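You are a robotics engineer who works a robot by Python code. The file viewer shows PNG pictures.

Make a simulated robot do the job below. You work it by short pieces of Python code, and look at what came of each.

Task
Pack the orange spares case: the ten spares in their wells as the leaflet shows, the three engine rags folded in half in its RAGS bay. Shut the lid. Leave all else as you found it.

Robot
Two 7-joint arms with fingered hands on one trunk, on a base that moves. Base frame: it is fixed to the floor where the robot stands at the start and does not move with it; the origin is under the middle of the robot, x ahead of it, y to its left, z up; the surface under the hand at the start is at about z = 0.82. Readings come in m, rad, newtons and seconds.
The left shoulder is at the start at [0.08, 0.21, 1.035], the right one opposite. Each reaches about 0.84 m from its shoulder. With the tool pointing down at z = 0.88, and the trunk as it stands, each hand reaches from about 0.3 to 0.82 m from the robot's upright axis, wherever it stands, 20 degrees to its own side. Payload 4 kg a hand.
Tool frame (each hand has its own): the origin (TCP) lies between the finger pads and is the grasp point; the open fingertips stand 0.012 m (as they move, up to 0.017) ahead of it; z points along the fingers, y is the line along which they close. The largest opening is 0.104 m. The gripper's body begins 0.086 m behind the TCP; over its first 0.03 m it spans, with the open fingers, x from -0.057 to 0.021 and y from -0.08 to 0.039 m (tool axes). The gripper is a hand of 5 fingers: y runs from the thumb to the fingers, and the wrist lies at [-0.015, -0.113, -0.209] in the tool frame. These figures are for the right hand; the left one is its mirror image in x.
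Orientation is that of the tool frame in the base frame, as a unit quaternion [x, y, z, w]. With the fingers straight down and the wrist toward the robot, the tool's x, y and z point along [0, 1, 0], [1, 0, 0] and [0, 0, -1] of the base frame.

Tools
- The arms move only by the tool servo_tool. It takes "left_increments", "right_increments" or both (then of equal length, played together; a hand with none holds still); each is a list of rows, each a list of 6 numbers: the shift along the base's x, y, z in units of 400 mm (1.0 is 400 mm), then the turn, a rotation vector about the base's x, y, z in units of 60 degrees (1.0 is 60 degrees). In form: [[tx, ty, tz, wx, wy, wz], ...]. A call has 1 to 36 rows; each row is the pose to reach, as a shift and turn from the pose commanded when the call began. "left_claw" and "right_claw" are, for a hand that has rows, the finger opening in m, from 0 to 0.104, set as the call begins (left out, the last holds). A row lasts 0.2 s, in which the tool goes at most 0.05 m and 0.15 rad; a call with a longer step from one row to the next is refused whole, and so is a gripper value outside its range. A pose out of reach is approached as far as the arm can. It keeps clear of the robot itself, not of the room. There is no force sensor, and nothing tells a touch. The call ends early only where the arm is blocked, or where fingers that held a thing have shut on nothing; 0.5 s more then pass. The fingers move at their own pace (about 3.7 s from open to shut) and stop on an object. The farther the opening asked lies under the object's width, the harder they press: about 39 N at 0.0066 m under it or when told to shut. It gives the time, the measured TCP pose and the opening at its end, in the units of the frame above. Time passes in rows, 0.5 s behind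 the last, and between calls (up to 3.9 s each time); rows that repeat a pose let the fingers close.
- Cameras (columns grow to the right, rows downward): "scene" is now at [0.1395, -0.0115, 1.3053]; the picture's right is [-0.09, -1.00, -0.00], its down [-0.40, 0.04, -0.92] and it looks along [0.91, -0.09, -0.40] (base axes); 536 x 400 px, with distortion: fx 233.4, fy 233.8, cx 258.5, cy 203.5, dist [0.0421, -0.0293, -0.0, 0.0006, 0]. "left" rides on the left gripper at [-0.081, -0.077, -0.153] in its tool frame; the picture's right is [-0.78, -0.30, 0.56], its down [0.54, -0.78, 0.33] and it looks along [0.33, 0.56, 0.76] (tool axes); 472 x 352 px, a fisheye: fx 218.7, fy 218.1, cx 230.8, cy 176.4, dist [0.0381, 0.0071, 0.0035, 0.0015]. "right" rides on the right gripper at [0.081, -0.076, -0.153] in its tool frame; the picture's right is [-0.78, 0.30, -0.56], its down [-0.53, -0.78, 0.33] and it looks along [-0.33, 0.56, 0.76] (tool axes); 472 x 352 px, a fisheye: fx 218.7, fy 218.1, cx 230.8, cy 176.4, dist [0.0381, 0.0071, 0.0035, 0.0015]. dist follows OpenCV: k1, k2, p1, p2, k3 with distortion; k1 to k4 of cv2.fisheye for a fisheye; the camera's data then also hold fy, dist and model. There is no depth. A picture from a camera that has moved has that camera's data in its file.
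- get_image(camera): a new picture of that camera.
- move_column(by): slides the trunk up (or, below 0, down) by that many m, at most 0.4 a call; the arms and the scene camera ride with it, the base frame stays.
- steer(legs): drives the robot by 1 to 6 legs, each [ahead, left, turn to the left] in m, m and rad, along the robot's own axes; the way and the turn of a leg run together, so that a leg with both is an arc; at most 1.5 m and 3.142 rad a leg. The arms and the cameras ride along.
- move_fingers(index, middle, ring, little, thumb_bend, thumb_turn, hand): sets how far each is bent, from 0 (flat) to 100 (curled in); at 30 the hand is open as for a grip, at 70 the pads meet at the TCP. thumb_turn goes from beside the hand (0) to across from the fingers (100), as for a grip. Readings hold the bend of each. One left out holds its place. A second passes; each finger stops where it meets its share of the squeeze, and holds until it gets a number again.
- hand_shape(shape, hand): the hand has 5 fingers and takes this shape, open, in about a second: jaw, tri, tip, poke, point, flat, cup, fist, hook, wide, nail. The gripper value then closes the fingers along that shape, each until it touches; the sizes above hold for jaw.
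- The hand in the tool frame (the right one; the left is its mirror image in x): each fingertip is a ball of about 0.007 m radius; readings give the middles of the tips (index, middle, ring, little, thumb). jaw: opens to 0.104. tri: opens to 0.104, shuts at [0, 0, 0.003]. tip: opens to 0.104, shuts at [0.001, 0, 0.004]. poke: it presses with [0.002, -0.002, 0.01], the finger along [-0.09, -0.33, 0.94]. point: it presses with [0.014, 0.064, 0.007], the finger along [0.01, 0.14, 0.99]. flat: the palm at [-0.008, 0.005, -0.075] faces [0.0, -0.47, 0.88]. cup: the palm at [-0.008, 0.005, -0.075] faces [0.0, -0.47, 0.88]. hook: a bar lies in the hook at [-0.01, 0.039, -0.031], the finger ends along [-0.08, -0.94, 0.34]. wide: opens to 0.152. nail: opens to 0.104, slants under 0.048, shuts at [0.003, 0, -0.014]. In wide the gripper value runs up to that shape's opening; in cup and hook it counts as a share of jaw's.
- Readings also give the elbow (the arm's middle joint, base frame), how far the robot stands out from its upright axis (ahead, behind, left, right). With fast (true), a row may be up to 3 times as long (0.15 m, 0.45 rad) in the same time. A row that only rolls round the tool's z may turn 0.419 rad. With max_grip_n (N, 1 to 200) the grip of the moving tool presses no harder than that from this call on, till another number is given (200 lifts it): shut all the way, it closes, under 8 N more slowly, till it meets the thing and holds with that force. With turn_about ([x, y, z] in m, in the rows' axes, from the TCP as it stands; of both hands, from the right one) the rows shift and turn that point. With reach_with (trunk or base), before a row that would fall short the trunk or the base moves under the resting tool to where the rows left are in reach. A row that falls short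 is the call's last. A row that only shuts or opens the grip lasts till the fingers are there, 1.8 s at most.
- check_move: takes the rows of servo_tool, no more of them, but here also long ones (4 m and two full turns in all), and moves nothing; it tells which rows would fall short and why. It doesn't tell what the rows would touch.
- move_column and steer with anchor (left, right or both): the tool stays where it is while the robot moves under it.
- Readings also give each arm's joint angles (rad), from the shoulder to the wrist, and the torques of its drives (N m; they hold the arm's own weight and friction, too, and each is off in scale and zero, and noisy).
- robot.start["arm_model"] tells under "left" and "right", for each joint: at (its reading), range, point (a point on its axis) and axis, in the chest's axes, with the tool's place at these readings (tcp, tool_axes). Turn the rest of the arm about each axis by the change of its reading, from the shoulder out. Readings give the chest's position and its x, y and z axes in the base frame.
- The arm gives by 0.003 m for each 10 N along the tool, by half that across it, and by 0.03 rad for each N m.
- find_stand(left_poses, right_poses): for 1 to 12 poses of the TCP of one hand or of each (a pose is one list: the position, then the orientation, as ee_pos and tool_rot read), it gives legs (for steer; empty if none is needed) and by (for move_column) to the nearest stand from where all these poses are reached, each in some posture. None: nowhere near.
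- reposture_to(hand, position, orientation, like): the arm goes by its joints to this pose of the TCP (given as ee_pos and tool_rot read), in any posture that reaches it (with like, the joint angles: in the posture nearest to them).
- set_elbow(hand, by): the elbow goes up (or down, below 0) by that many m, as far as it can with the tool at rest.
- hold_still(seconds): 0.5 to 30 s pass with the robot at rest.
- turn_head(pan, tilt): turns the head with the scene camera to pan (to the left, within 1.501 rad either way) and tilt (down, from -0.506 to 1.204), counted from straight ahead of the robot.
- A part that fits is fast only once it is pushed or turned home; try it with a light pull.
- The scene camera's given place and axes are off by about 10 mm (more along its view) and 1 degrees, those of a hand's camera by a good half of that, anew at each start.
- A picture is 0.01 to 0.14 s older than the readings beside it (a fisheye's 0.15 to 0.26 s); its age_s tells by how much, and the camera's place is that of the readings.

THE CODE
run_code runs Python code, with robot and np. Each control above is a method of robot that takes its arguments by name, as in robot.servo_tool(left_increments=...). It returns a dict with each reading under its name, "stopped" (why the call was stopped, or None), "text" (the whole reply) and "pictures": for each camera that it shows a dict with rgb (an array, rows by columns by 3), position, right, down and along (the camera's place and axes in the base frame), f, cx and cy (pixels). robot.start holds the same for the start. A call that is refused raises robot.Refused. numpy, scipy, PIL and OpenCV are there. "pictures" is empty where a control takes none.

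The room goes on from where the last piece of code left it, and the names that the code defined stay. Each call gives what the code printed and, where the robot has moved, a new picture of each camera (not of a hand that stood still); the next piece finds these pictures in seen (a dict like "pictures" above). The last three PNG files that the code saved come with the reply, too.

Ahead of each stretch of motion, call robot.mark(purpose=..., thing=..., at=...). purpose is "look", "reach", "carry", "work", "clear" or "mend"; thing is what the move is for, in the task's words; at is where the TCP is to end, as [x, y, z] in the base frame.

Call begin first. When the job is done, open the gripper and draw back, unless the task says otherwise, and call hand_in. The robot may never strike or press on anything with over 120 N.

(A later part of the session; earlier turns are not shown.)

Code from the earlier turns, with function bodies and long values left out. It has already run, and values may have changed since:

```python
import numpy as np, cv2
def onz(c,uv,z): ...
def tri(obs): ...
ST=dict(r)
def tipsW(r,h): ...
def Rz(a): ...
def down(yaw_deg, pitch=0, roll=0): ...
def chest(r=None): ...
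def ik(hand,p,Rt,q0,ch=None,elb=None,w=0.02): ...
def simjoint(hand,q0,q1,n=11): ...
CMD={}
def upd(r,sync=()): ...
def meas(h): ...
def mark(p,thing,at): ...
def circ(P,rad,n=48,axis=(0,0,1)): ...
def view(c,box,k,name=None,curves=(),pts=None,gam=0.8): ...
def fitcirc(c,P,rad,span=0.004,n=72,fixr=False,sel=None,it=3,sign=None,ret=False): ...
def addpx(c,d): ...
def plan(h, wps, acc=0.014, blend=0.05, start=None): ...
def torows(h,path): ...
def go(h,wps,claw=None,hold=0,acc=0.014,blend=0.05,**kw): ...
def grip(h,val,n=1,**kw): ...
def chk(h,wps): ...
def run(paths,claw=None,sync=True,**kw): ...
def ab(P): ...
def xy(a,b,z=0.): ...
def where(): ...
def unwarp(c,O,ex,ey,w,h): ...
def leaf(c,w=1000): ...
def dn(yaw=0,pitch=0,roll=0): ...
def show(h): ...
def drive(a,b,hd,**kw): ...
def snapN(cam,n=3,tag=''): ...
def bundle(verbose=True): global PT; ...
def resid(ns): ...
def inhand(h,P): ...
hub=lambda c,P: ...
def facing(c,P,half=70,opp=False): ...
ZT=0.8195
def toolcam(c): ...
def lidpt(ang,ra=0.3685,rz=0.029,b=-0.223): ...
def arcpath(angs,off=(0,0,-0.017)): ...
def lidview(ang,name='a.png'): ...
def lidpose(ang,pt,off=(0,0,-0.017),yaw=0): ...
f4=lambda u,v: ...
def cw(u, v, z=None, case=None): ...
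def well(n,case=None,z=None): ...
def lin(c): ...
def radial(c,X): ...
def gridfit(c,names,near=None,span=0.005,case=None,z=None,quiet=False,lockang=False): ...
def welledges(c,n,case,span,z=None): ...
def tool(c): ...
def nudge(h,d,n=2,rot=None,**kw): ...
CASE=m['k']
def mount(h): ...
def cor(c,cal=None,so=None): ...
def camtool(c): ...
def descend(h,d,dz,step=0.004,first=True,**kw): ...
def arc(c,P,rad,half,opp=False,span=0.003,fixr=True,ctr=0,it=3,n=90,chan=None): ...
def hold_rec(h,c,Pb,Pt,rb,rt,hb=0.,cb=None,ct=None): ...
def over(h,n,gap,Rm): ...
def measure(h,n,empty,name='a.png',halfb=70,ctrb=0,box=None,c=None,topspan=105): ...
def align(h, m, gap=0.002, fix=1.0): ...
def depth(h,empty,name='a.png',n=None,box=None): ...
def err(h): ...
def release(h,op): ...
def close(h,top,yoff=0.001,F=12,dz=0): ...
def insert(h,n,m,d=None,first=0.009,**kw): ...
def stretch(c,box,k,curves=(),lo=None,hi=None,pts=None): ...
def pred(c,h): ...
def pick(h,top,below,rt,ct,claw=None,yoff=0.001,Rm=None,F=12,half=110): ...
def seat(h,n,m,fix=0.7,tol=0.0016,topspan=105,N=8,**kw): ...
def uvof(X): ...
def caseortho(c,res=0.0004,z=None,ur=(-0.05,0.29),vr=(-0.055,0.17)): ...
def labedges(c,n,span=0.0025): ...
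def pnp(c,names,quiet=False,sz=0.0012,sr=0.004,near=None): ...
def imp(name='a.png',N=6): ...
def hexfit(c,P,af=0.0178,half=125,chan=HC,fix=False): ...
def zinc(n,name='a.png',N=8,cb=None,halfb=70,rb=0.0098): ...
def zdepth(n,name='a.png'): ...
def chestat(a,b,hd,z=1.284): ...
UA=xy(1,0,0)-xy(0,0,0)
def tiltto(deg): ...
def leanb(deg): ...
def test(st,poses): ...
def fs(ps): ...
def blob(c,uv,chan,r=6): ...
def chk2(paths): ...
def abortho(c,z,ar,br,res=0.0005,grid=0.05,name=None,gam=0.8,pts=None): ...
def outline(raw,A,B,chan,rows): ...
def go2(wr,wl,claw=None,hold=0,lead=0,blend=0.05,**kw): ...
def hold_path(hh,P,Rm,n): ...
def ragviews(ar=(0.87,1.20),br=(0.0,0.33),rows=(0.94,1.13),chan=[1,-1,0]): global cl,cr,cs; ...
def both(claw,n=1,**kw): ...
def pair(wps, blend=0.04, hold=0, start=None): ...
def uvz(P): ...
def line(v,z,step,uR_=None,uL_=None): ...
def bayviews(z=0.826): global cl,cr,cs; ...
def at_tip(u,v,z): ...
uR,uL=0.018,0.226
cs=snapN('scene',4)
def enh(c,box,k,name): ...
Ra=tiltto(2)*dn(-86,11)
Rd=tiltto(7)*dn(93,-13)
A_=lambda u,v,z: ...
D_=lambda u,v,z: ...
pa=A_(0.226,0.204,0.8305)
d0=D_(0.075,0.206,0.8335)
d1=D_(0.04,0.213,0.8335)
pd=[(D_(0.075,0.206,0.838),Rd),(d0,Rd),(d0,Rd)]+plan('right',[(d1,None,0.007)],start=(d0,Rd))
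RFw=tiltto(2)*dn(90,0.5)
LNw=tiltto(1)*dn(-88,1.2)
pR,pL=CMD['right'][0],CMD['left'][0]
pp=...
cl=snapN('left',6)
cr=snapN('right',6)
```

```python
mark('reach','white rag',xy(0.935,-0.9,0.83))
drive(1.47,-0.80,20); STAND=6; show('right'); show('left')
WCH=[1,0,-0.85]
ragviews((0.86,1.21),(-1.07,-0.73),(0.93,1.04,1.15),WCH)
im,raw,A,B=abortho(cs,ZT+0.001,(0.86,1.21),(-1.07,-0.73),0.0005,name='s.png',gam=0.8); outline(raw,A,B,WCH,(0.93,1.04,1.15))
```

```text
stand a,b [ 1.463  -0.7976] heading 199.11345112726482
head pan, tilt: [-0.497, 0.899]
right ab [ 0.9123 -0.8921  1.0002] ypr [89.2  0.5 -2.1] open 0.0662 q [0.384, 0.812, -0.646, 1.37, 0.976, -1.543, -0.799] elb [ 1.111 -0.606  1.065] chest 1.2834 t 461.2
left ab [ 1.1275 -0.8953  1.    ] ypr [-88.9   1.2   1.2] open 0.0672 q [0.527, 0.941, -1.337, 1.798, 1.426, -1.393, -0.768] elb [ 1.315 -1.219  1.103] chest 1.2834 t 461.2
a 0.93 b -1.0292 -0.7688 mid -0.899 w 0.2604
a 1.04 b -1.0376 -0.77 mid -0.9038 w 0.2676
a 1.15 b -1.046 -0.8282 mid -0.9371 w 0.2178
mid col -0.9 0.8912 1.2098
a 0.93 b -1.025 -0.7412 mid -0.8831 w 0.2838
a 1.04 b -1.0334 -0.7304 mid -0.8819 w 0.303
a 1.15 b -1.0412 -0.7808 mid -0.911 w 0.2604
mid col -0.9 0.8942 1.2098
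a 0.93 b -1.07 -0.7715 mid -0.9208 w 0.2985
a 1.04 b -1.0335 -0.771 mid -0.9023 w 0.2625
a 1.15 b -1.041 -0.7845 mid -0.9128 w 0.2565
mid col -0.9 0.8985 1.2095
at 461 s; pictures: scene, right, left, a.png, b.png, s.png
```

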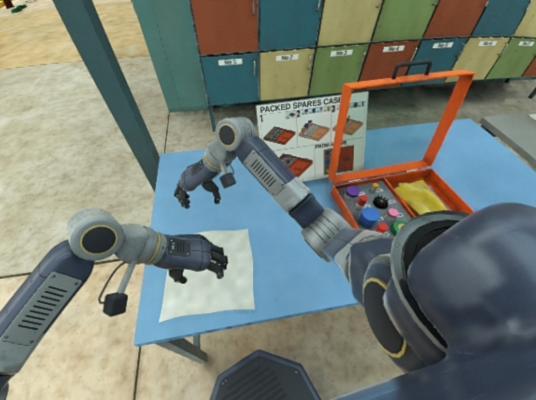

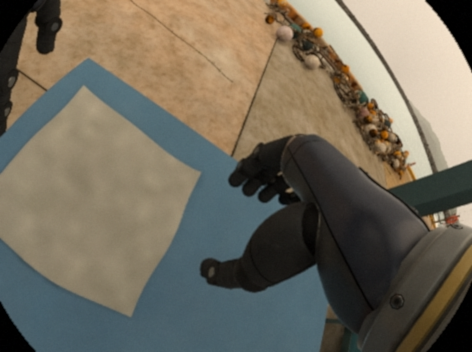

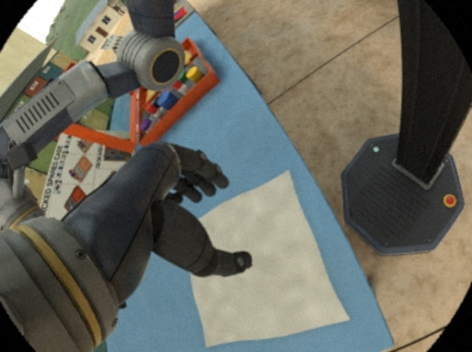

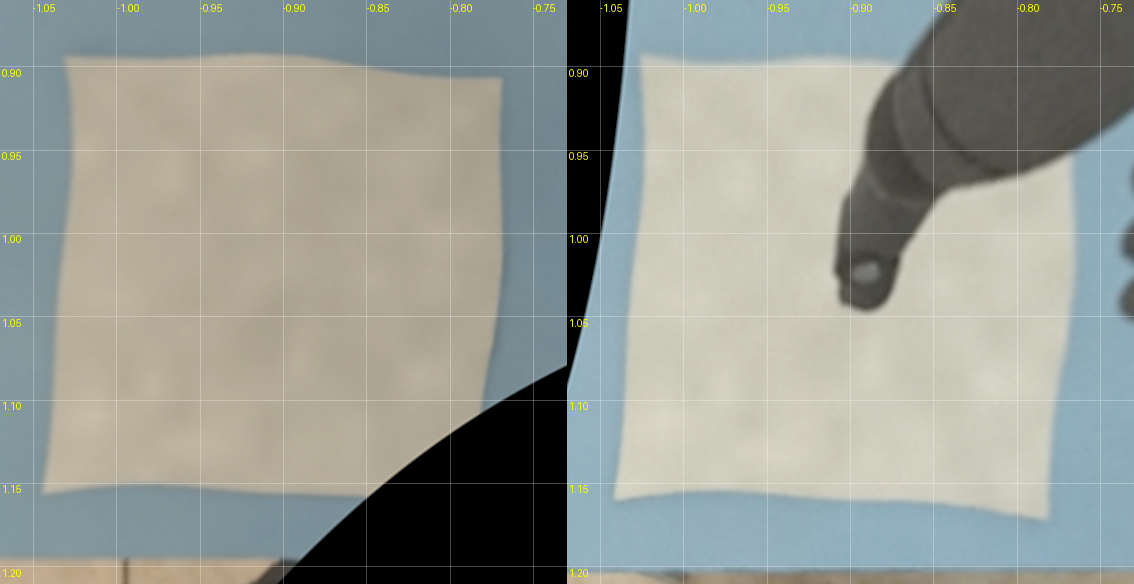

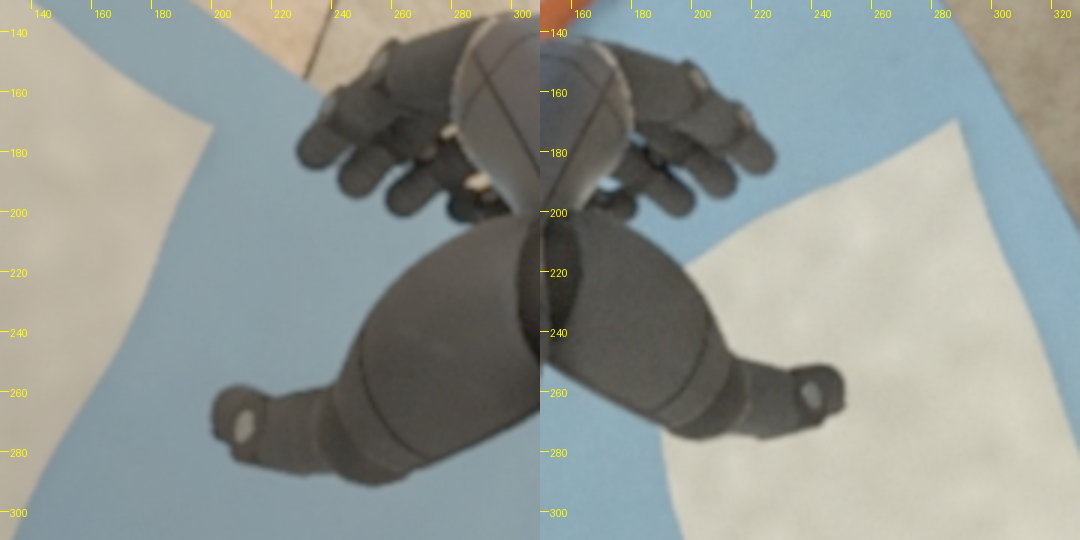

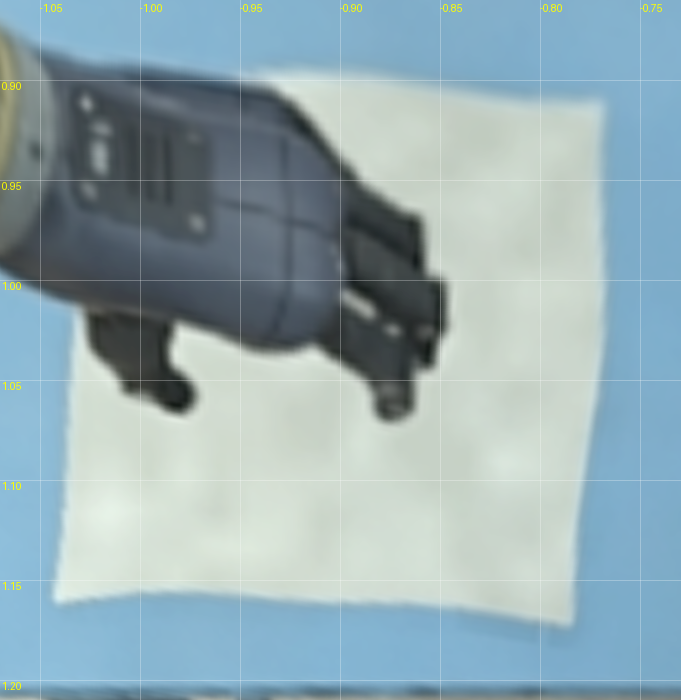

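```python
RFw=tiltto(2)*dn(87,0.6); LNw=tiltto(1)*dn(-93,1.3)
WRp=xy(0.924,-0.9025,0.8285); WLp=xy(1.136,-0.9065,0.8285)
pp=go2([(WRp+[0,0,0.06],RFw,0.035),(WRp+[0,0,0.012],None,0.015),(WRp,None,0.005)],[(WLp+[0,0,0.06],LNw,0.035),(WLp+[0,0,0.012],None,0.015),(WLp,None,0.005)],hold=0)
chk2(pp); mark('reach','white rag',WRp)
run(pp,sync=False); print(err('right'),err('left'))
print(ab(tipsW(ST,'right')[[0,1,4]]).round(4)); print(ab(tipsW(ST,'left')[[0,1,4]]).round(4))
mark('work','white rag',WRp)
both({'right':0.0,'left':0.0},3,max_grip_n=25); ragviews((0.86,1.21),(-1.07,-0.73),(0.93,1.04,1.135),WCH)
```

```text
every row is in reach
right off by [ 0.0006 -0.0014  0.0046] 0.005423044826292537
left off by [0.0006 0.0002 0.0041] 0.00657154170417737
[ 0.5543 -1.4325  4.6   ] [0.578  0.1728 4.1   ]
[[ 0.9281 -0.9446  0.829 ]
 [ 0.9107 -0.9435  0.8298]
 [ 0.926  -0.8631  0.8302]]
[[ 1.144  -0.8665  0.8291]
 [ 1.1281 -0.8659  0.8296]
 [ 1.1332 -0.9479  0.8289]]
right off by [-0.     -0.002   0.0054] 0.005977739146508814
left off by [-0.      0.0012  0.0039] 0.009104017795568306
[-0.0457 -2.0325  5.4   ] [-0.022   1.1728  3.9   ]
right ab [ 0.9237 -0.9045  0.8339] ypr [86.9  0.9 -2.2] open 0.0003 q [0.347, 0.565, -0.684, 1.115, 0.885, -1.166, -1.049] elb [ 1.169 -0.613  1.022] chest 1.2837 t 468.0
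left ab [ 1.1361 -0.9053  0.8324] ypr [-93.1   1.7   1.3] open 0.0029 q [0.651, 0.672, -1.6, 1.484, 1.299, -1.182, -1.237] elb [ 1.37  -1.192  1.049] chest 1.2837 t 468.0
[[0.0059, -0.0022, 0.0025], [-0.0109, 0.01, 0.0044], [-0.003, 0.0021, -0.0024]]
[[-0.0024, 0.0048, 0.0038], [0.01, 0.0004, 0.0037], [-0.0008, -0.0108, 0.001]]
a 0.93 b -1.0064 -0.8078 mid -0.9071 w 0.1986
a 1.04 b -1.0124 -0.7604 mid -0.8864 w 0.252
a 1.135 b -1.0106 -0.8978 mid -0.9542 w 0.1128
mid col -0.9 0.86 1.1378
a 0.93 b -1.0016 -0.7316 mid -0.8666 w 0.27
a 1.04 b -1.0142 -0.7304 mid -0.8723 w 0.2838
a 1.135 b -1.0076 -0.8018 mid -0.9047 w 0.2058
mid col -0.9 0.86 1.2098
at 468 s; pictures: scene, right, left, a.png, b.png
```

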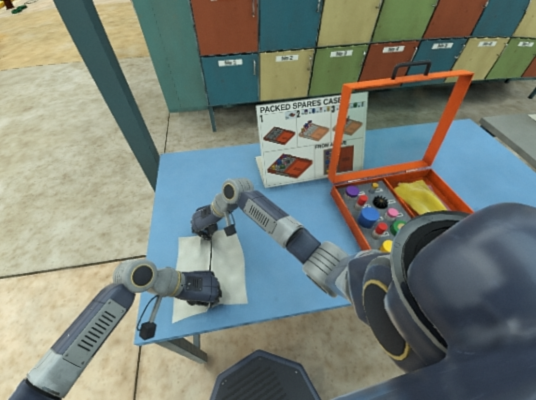

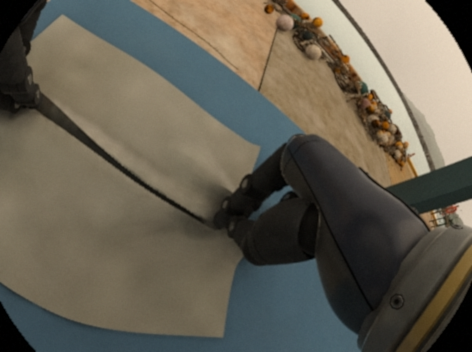

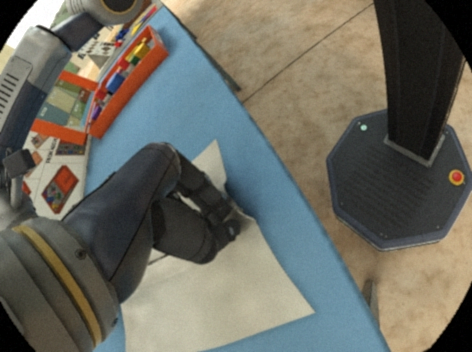

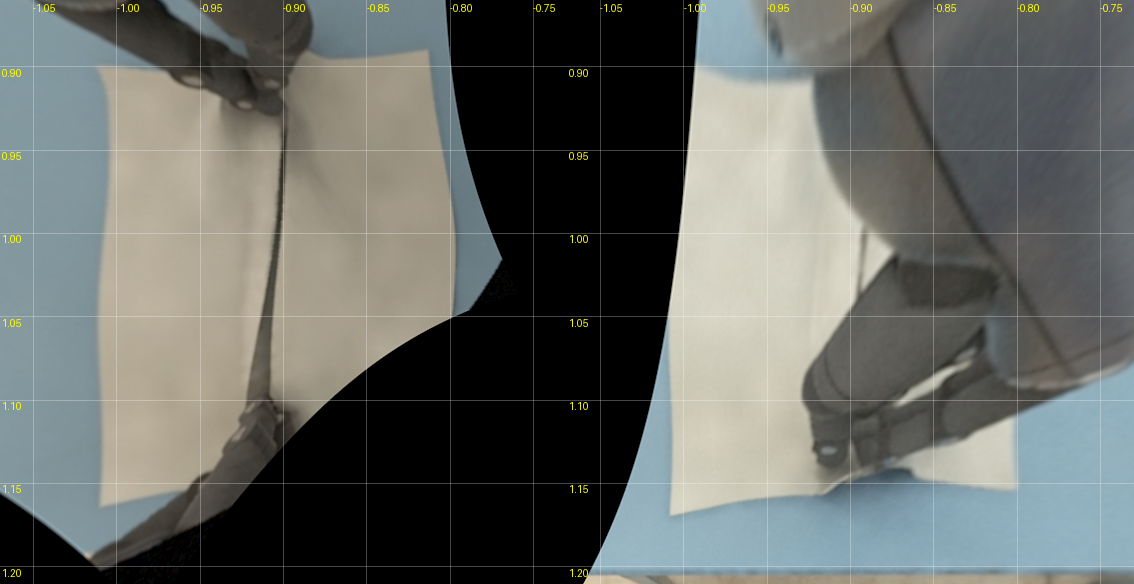

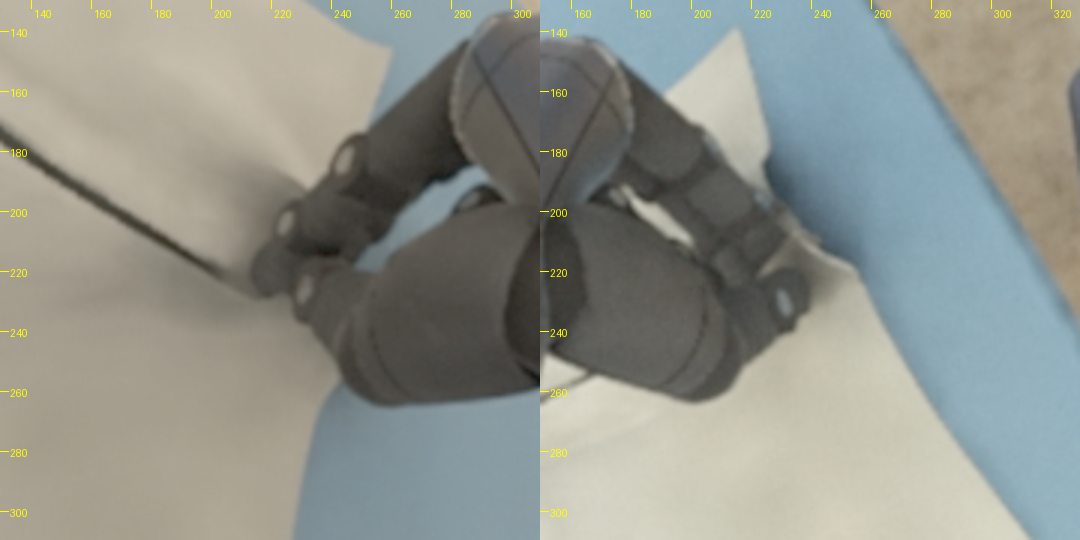

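```python
pR,pL=CMD['right'][0],CMD['left'][0]
dz=[0.005,0.01,0.016,0.023,0.03,0.035,0.035]
mark('carry','white rag',cw(0.022,0.228,0.86))
try: run({'right':[(pR+[0,0,z],RFw) for z in dz],'left':[(pL+[0,0,z],LNw) for z in dz]},sync=False)
except RuntimeError: print('was stopped')
show('right'); show('left')
for hh in ('right','left'): print(np.array(ST[hh+'_fingertips'])[[0,1,4]].tolist())
ragviews((0.86,1.21),(-1.07,-0.73),(0.93,1.04,1.135),WCH)
```

```text
right ab [ 0.9246 -0.9034  0.8635] ypr [86.9  0.7 -2. ] open 0.0 q [0.363, 0.581, -0.679, 1.206, 0.866, -1.25, -0.983] elb [ 1.165 -0.612  1.024] chest 1.2835 t 469.7
left ab [ 1.1357 -0.9071  0.8641] ypr [-93.    1.3   1. ] open 0.0 q [0.649, 0.712, -1.566, 1.569, 1.304, -1.243, -1.154] elb [ 1.365 -1.198  1.056] chest 1.2835 t 469.7
[[0.0059, -0.0022, 0.0025], [-0.0113, 0.0092, 0.0039], [-0.003, 0.0021, -0.0024]]
[[-0.0057, 0.0036, 0.0038], [0.01, 0.0004, 0.0037], [-0.003, -0.0107, 0.0012]]
a 0.93 b -1.0022 -0.8144 mid -0.9083 w 0.1878
a 1.04 b -1.0076 -0.7394 mid -0.8735 w 0.2682
a 1.135 b -1.0064 -0.8834 mid -0.9449 w 0.123
mid col -0.9 0.86 1.1516
a 0.93 b -0.9992 -0.7304 mid -0.8648 w 0.2688
a 1.04 b -1.004 -0.7304 mid -0.8672 w 0.2736
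a 1.135 b -1.0034 -0.803 mid -0.9032 w 0.2004
mid col -0.9 0.86 1.2098
at 470 s; pictures: scene, right, left, a.png, b.png
```

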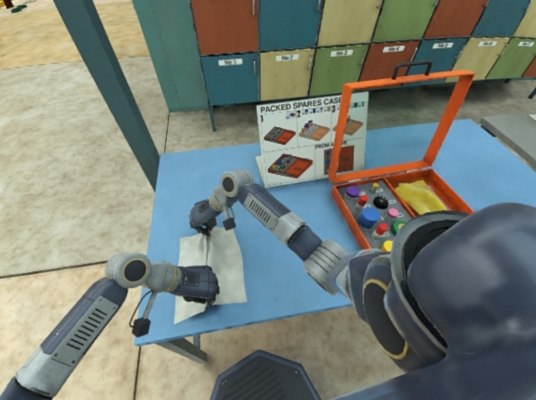

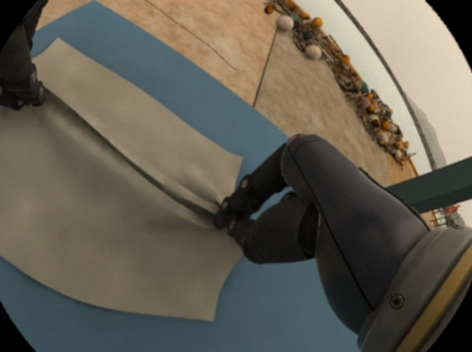

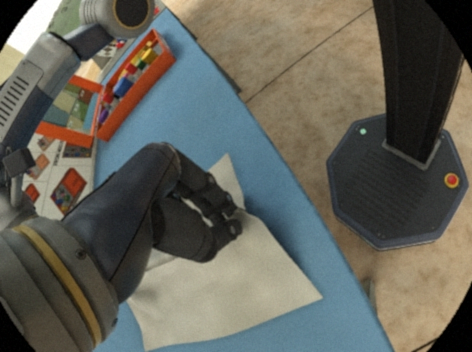

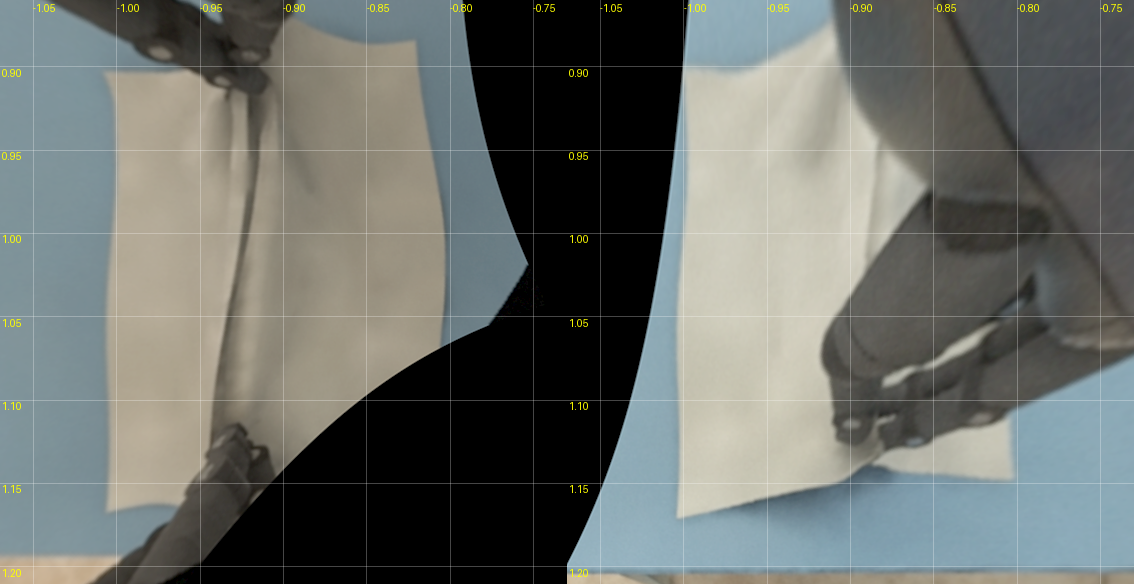

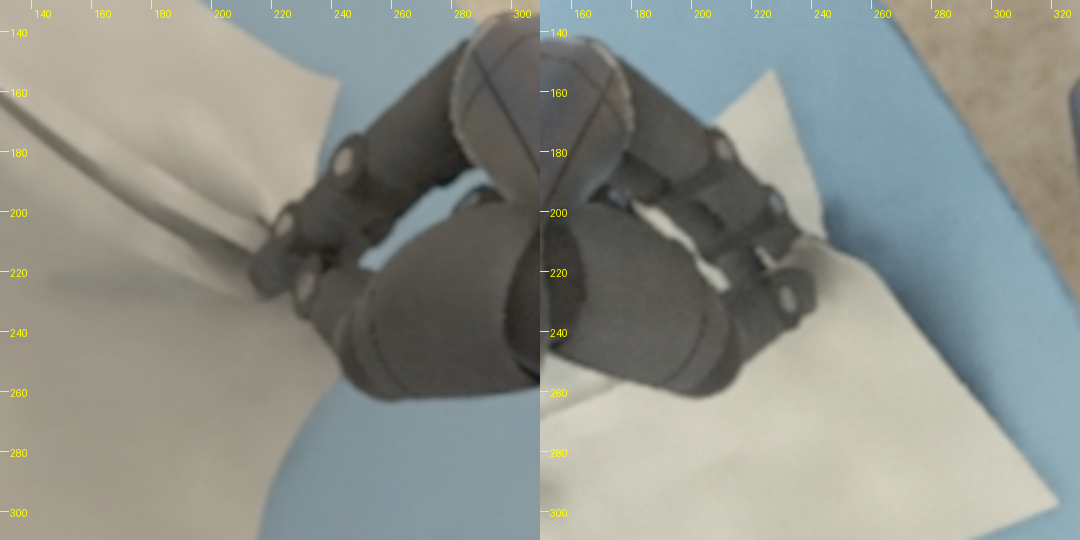

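```python
pR,pL=CMD['right'][0],CMD['left'][0]; dl=pL-pR; dl*=0.211/np.linalg.norm(dl)
q=np.r_[pR[:2],1.04]-UA*0.005
pp=pair([(pR+[0,0,0.09],pR+[0,0,0.09]+dl,None,None,0.018),(q,q+dl,tiltto(4)*dn(87,2),tiltto(3)*dn(-91,3),0.025)],hold=2); chk2(pp)
try: run(pp,sync=False)
except RuntimeError: print('was stopped')
show('right'); show('left')
cl=snapN('left',3); cs=snapN('scene',3); cr=snapN('right',3)
view(cl,(120,140,340,310),4,'a.png',gam=0.8); view(cs,(130,170,280,320),6,'s.png',gam=1.0); view(cr,(0,40,280,352),3,'b.png',gam=0.7)
```

```text
every row is in reach
right ab [ 0.9196 -0.9034  1.0401] ypr [87.   2.2 -3.8] open 0.0 q [0.361, 0.84, -0.616, 1.466, 0.958, -1.576, -0.688] elb [ 1.104 -0.612  1.072] chest 1.2839 t 472.3
left ab [ 1.13   -0.9074  1.0399] ypr [-91.2   3.    2.8] open 0.0 q [0.541, 0.993, -1.246, 1.838, 1.522, -1.461, -0.785] elb [ 1.312 -1.228  1.115] chest 1.2839 t 472.3
at 473 s; pictures: scene, right, left, a.png, s.png, b.png
```

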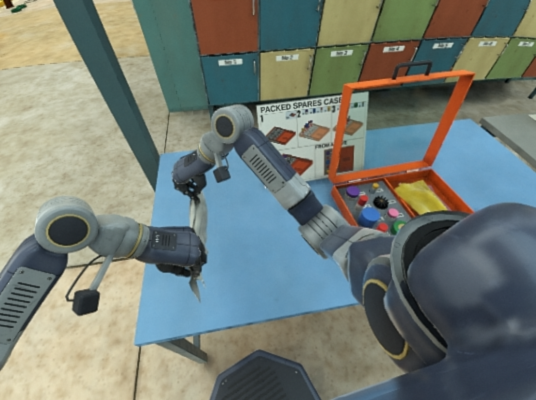

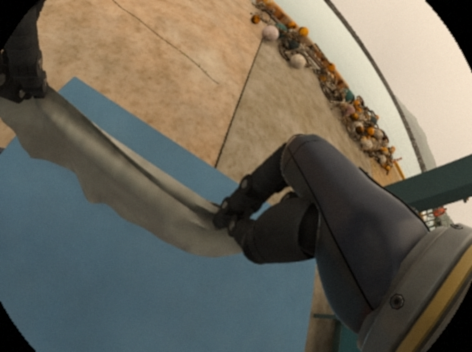

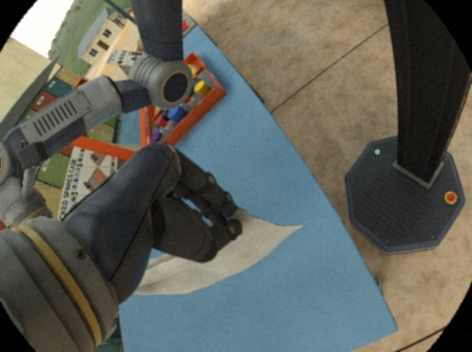

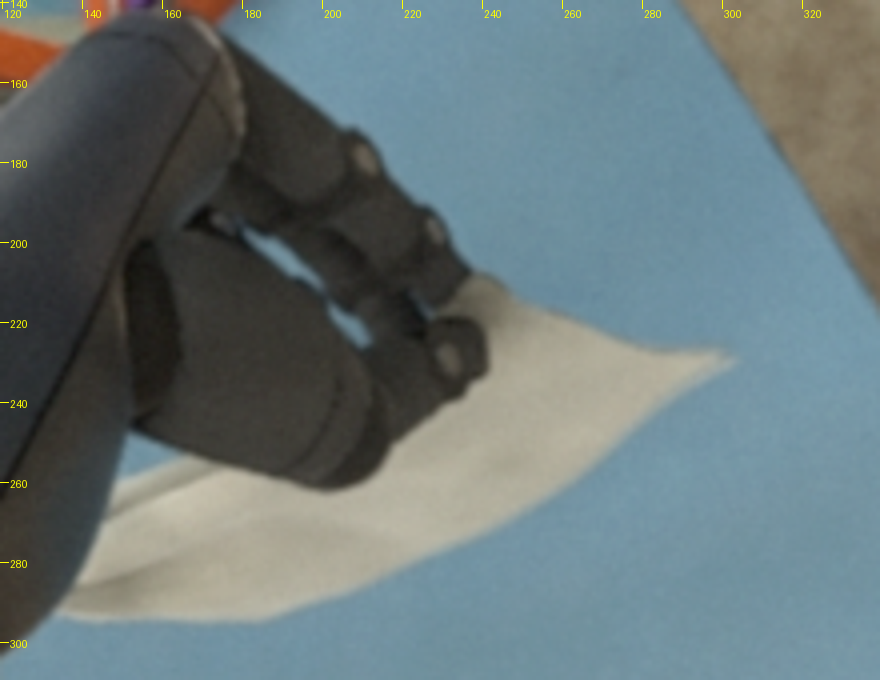

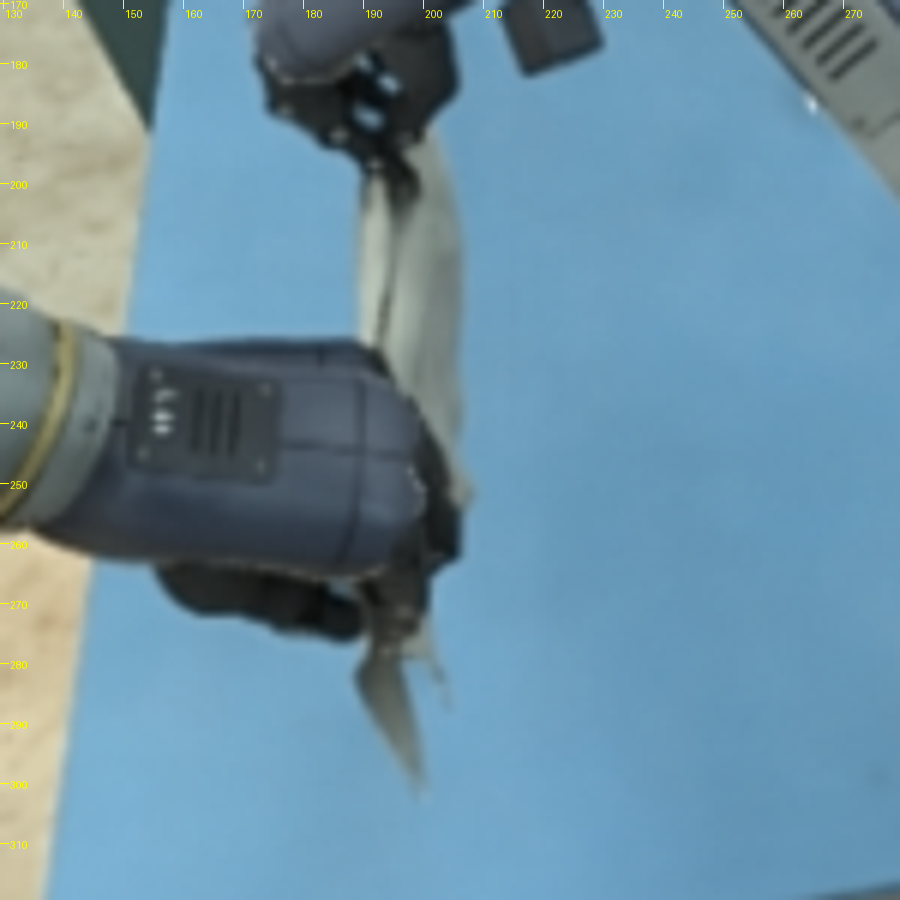

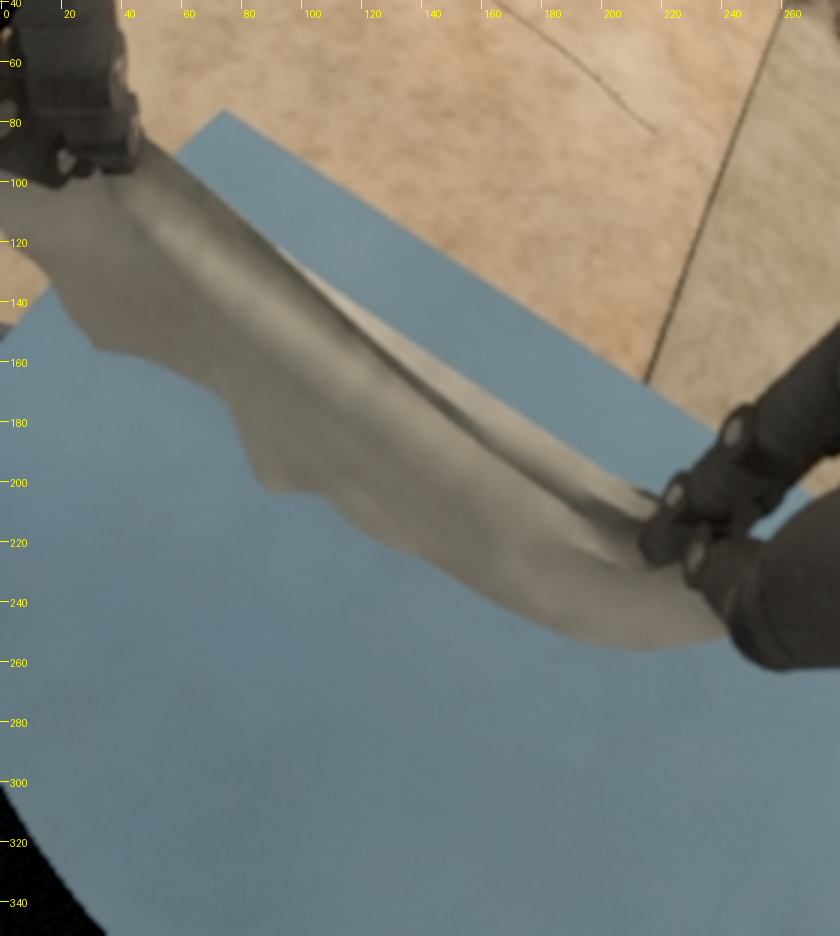

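```python
import inspect
for h in ('left','right'): show(h)
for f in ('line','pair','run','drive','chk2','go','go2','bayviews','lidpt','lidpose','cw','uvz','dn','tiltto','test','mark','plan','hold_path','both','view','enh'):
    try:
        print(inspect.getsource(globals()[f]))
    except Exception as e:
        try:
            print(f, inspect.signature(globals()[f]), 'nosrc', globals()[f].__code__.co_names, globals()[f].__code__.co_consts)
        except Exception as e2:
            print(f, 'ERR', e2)
```

```text
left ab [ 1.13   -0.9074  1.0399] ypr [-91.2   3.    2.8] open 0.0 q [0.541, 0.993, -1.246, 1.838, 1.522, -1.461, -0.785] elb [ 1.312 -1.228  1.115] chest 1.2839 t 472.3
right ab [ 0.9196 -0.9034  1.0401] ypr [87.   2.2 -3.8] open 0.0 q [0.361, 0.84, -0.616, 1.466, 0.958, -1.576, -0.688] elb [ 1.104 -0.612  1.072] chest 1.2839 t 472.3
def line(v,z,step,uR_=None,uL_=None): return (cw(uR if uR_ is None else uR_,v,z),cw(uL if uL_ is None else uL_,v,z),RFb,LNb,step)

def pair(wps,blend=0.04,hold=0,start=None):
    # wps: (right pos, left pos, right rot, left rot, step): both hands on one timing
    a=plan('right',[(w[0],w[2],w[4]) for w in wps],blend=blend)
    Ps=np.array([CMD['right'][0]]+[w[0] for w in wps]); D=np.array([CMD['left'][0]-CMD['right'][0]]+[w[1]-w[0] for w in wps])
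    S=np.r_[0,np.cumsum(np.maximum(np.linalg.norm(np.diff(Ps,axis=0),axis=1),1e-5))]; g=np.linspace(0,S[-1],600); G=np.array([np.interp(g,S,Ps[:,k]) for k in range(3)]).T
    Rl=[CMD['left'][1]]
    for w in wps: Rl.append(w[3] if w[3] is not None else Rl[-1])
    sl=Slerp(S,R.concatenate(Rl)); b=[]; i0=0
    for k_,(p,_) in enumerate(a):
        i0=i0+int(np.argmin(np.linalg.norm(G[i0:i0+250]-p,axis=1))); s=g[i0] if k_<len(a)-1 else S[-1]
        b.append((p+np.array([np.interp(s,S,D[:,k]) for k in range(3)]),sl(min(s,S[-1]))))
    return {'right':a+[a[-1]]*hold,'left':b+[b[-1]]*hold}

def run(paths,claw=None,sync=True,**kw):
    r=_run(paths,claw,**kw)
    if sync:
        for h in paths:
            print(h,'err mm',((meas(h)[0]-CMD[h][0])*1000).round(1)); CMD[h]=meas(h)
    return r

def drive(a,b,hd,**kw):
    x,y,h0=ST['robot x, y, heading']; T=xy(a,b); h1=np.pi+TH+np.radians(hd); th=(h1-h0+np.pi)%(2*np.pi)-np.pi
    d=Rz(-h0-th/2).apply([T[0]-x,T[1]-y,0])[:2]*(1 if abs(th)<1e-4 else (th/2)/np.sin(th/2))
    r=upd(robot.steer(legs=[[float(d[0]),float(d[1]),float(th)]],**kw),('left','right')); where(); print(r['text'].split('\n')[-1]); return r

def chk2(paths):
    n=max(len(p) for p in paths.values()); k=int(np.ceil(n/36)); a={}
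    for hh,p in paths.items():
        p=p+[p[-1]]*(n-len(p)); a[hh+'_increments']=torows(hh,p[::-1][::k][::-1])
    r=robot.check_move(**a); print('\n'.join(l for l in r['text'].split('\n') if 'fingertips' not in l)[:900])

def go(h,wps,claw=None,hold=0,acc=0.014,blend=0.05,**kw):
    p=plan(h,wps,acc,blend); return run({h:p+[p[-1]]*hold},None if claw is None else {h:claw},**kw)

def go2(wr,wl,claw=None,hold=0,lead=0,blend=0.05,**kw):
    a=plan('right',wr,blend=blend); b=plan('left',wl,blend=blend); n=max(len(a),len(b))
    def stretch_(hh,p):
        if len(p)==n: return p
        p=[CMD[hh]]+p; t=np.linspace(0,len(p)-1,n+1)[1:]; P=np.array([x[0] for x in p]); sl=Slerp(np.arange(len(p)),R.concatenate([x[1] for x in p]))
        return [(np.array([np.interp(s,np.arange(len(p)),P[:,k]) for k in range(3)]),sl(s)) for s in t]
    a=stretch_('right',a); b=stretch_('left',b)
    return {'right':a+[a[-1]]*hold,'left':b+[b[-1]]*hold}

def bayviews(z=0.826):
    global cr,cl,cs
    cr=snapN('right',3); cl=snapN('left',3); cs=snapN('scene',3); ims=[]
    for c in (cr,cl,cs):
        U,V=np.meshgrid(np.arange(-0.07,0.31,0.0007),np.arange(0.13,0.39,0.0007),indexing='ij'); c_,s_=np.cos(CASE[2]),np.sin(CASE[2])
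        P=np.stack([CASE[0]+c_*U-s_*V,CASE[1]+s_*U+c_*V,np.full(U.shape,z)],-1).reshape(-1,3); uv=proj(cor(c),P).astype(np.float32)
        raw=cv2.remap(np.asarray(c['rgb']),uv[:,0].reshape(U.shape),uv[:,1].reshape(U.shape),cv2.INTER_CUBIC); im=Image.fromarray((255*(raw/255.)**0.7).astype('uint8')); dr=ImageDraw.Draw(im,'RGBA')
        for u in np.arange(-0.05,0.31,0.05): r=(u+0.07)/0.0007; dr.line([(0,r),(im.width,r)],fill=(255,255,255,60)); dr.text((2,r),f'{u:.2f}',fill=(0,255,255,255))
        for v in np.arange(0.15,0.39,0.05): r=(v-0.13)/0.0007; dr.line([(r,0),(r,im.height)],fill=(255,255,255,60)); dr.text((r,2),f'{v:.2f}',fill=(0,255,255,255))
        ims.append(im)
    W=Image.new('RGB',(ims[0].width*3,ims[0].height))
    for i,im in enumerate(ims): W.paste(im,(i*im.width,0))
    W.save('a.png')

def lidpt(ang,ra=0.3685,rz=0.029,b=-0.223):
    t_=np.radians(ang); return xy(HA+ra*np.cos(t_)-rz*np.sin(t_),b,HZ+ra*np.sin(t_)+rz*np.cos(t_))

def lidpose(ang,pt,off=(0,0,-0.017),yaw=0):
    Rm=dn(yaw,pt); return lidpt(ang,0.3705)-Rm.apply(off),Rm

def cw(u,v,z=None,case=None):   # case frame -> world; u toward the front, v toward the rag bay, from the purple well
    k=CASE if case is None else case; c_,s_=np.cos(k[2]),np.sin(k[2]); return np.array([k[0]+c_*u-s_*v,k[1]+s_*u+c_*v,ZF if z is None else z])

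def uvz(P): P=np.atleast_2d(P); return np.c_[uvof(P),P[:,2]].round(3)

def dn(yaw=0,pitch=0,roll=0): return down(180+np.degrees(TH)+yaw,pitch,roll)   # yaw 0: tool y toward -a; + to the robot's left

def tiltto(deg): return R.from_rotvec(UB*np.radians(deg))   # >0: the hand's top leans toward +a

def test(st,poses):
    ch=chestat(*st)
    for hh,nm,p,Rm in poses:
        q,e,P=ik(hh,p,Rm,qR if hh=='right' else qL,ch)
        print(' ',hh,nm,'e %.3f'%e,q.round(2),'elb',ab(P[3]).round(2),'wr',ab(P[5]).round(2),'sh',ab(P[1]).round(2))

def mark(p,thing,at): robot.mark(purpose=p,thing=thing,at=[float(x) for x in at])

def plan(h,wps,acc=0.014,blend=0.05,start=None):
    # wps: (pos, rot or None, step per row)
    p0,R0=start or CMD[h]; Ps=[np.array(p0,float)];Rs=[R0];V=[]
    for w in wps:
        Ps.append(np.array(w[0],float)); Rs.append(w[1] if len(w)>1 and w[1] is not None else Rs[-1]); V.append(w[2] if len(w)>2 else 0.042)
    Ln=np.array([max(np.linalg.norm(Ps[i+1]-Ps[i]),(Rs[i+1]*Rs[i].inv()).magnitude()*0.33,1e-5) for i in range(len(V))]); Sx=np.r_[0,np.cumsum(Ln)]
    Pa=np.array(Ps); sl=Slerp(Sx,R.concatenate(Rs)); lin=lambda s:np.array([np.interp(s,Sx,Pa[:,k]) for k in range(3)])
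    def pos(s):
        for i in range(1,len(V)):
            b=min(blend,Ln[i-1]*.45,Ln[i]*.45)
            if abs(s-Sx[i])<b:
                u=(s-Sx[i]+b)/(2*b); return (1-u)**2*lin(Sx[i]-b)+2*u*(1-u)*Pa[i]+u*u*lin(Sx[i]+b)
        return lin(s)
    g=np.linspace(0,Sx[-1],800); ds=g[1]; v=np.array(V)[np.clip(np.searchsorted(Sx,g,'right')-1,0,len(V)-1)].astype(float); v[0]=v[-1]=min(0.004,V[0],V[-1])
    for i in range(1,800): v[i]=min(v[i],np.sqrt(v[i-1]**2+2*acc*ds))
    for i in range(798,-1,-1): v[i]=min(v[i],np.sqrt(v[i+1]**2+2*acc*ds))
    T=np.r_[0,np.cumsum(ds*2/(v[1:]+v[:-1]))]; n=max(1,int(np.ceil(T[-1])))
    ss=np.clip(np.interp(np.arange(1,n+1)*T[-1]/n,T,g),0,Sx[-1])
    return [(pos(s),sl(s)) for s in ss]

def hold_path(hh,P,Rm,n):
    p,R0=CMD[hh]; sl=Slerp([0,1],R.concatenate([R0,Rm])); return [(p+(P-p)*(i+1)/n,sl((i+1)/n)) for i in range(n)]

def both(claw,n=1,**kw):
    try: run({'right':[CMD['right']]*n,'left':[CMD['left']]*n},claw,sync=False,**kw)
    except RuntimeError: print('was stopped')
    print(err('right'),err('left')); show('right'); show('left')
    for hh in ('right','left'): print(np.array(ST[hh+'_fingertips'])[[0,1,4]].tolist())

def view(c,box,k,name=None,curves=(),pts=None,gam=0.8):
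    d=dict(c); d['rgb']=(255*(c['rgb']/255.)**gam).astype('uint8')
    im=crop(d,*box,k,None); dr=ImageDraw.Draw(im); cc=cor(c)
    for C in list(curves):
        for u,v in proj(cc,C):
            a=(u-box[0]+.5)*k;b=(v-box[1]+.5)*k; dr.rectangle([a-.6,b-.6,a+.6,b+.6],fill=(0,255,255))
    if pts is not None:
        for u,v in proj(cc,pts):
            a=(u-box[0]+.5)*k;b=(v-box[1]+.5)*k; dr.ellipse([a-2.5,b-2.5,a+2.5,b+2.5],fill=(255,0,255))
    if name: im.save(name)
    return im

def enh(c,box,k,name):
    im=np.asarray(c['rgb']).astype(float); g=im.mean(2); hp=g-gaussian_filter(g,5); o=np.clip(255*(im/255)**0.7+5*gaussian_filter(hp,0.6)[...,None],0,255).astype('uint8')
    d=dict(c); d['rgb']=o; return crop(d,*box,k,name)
at 473 s; pictures: none, as the robot has not moved
```

```python
mark('carry','white engine rag',cw(0.018,0.2,1.04))
r=drive(1.45,0.03,20); STAND=7
for h in ('left','right'): show(h); print(uvz(meas(h)[0]))
cs=snapN('scene',3); cr=snapN('right',3); cl=snapN('left',3)
view(cs,(100,50,536,400),2.5,'a.png')
```

```text
stand a,b [1.4418 0.0283] heading 200.71773295363113
head pan, tilt: [-0.497, 0.899]
left ab [ 1.1134 -0.0889  1.0397] ypr [-89.8   3.    2.7] open 0.0 q [0.541, 0.995, -1.244, 1.836, 1.522, -1.461, -0.785] elb [ 1.304 -0.403  1.115] chest 1.2839 t 477.7
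[[0.286 0.269 1.04 ]]
right ab [ 0.9027 -0.0899  1.0395] ypr [88.2  2.1 -3.8] open 0.0 q [0.36, 0.841, -0.616, 1.464, 0.958, -1.574, -0.689] elb [1.081 0.208 1.072] chest 1.2839 t 477.7
[[0.075 0.281 1.04 ]]
Traceback (most recent call last):
  File "code166", line 6, in <module>
    view(cs,(100,50,536,400),2.5,'a.png')
    ~~~~^^^^^^^^^^^^^^^^^^^^^^^^^^^^^^^^^
  File "code11", line 11, in view
    im=crop(d,*box,k,None); dr=ImageDraw.Draw(im); cc=cor(c)
  File "code2", line 60, in crop
    im=Image.fromarray(c['rgb'][y0:y1,x0:x1]).resize(((x1-x0)*k,(y1-y0)*k),Image.BICUBIC)
TypeError: 'float' object cannot be interpreted as an integer
at 478 s; pictures: scene, right, left
```

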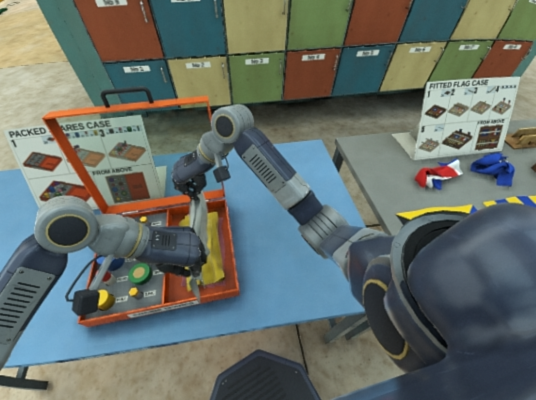

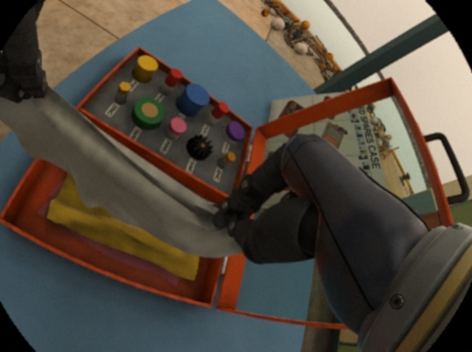

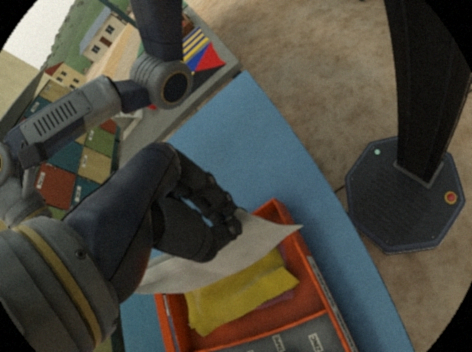

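```python
view(cs,(100,120,300,340),4,'a.png')
view(cr,(0,40,300,330),3,'b.png')
view(cl,(100,150,400,352),3,'c.png')
print(CASE, ab(cw(0,0)), ab(cw(0.277,0.351)))
```

```text
[ 0.8854 -0.2644  0.1888] [[ 0.8444 -0.3752  0.8447]] [[ 1.0996 -0.008   0.8447]]
at 478 s; pictures: a.png, b.png, c.png
```

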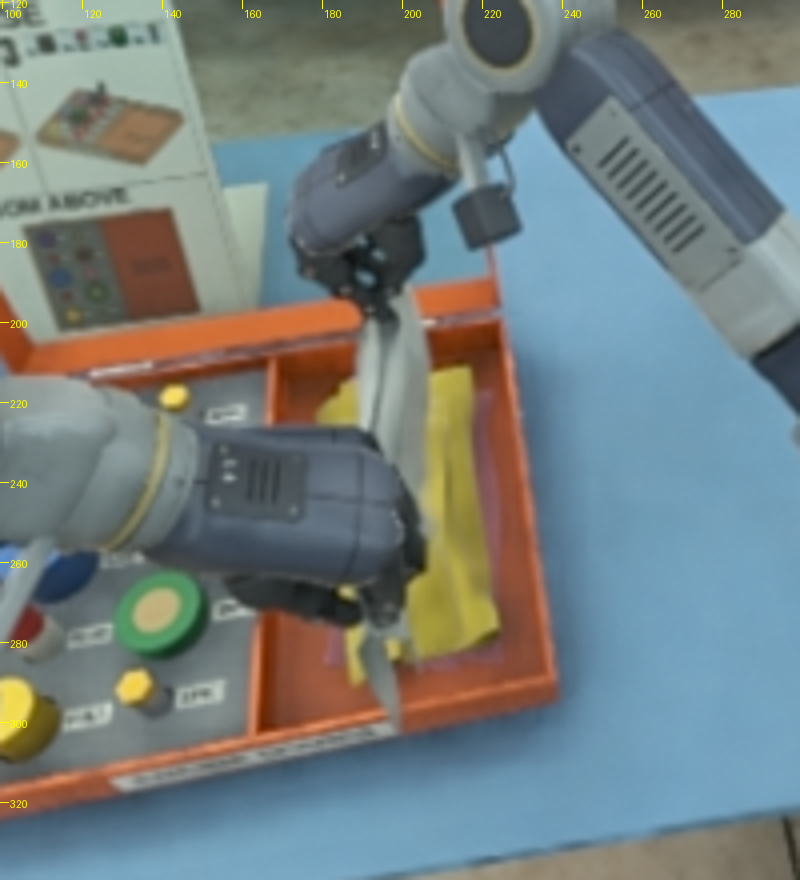

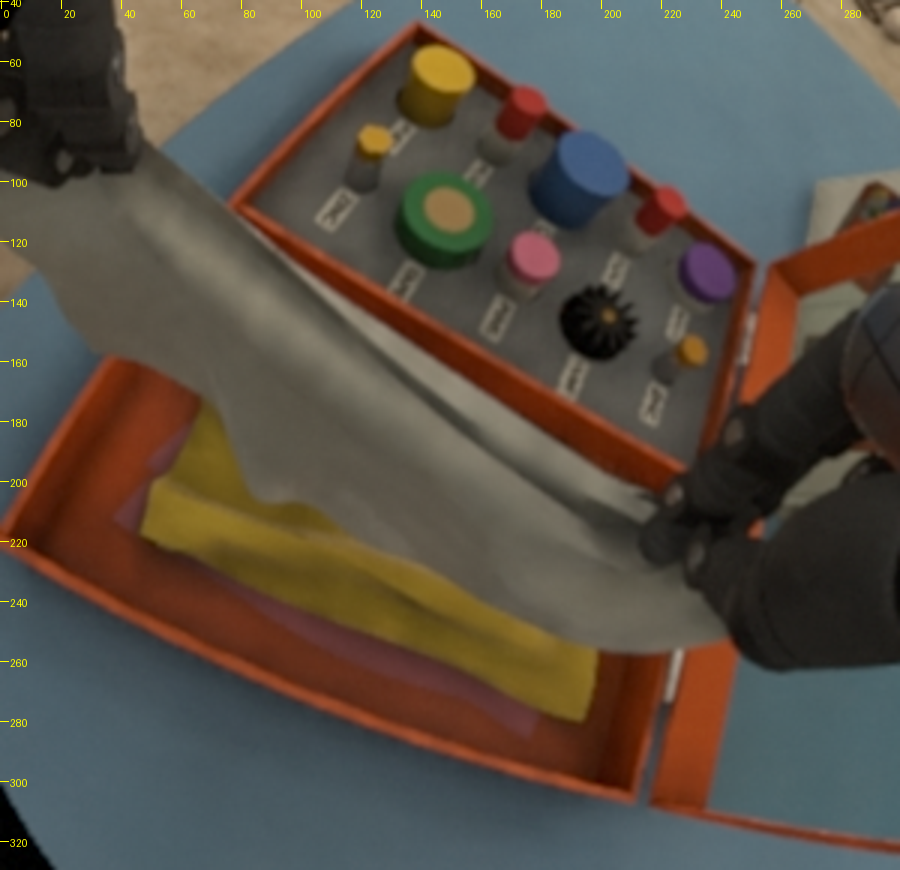

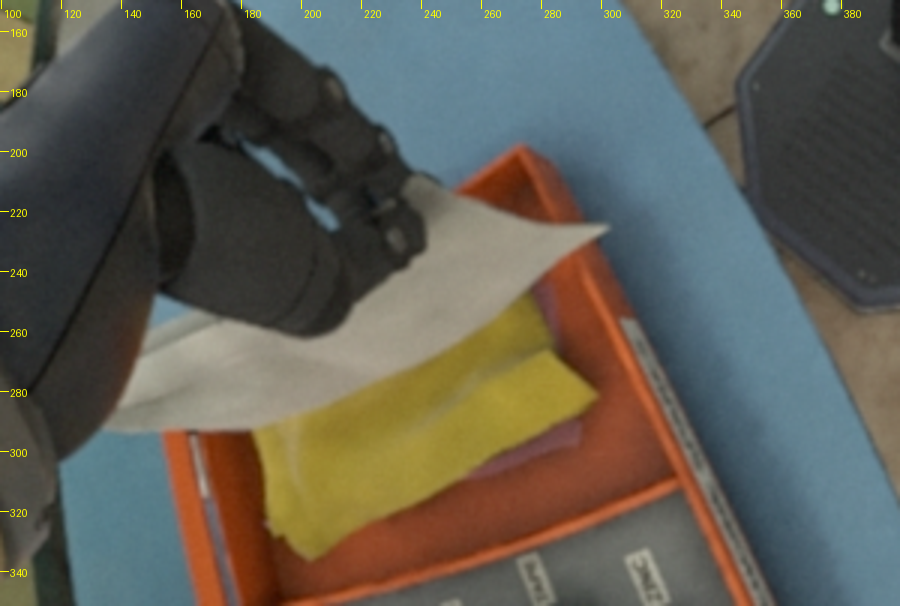

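```python
def T3(*a):
    r=tri([(cor(c),uv) for c,uv in a]); P=r[0] if isinstance(r,tuple) else r
    print(uvz(P), r[1] if isinstance(r,tuple) else ''); return P
P=T3((cs,(199,302)),(cl,(302.5,225.7)))
for z in (0.93,0.95,0.97,1.0):
    print(z,'far R',uvz(onz(cor(cr),(240,252),z)),'mid R',uvz(onz(cor(cr),(85,205),z)),'nearR',uvz(onz(cor(cr),(31,156),z)),'L mid',uvz(onz(cor(cl),(230,271),z)),'L far',uvz(onz(cor(cl),(135,292),z)))
print(uR,uL)
```

```text
[[0.32  0.262 0.933]] [array([-0. ,  0.2]), array([-0.4,  0.1])]
0.93 far R [[-0.029  0.27   0.93 ]] mid R [[0.183 0.296 0.93 ]] nearR [[0.263 0.279 0.93 ]] L mid [[0.196 0.261 0.93 ]] L far [[-0.069  0.312  0.93 ]]
0.95 far R [[-0.013  0.276  0.95 ]] mid R [[0.182 0.3   0.95 ]] nearR [[0.255 0.284 0.95 ]] L mid [[0.21  0.254 0.95 ]] L far [[-0.034  0.302  0.95 ]]
0.97 far R [[0.002 0.282 0.97 ]] mid R [[0.18  0.304 0.97 ]] nearR [[0.247 0.29  0.97 ]] L mid [[0.224 0.248 0.97 ]] L far [[-0.     0.291  0.97 ]]
1.0 far R [[0.026 0.292 1.   ]] mid R [[0.178 0.31  1.   ]] nearR [[0.236 0.298 1.   ]] L mid [[0.245 0.238 1.   ]] L far [[0.051 0.276 1.   ]]
0.018 0.226
at 478 s; pictures: none, as the robot has not moved
```

```python
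uR=0.019; uL=uR+0.211
print([tuple(np.round(uvz(well(n))[0],3)) for n in range(10)] if False else '')
wps=[line(0.17,1.025,0.028),line(0.118,0.995,0.02),line(0.116,0.962,0.012),line(0.14,0.946,0.012),line(0.175,0.932,0.012),line(0.218,0.917,0.012)]
pp=pair(wps,blend=0.03); print(len(pp['right'])); chk2(pp)
full=pair(wps+[line(0.255,0.89,0.012),line(0.29,0.86,0.01)],blend=0.03); chk2(full)
```

```text
21
every row is in reach
every row is in reach
at 478 s; pictures: scene
```

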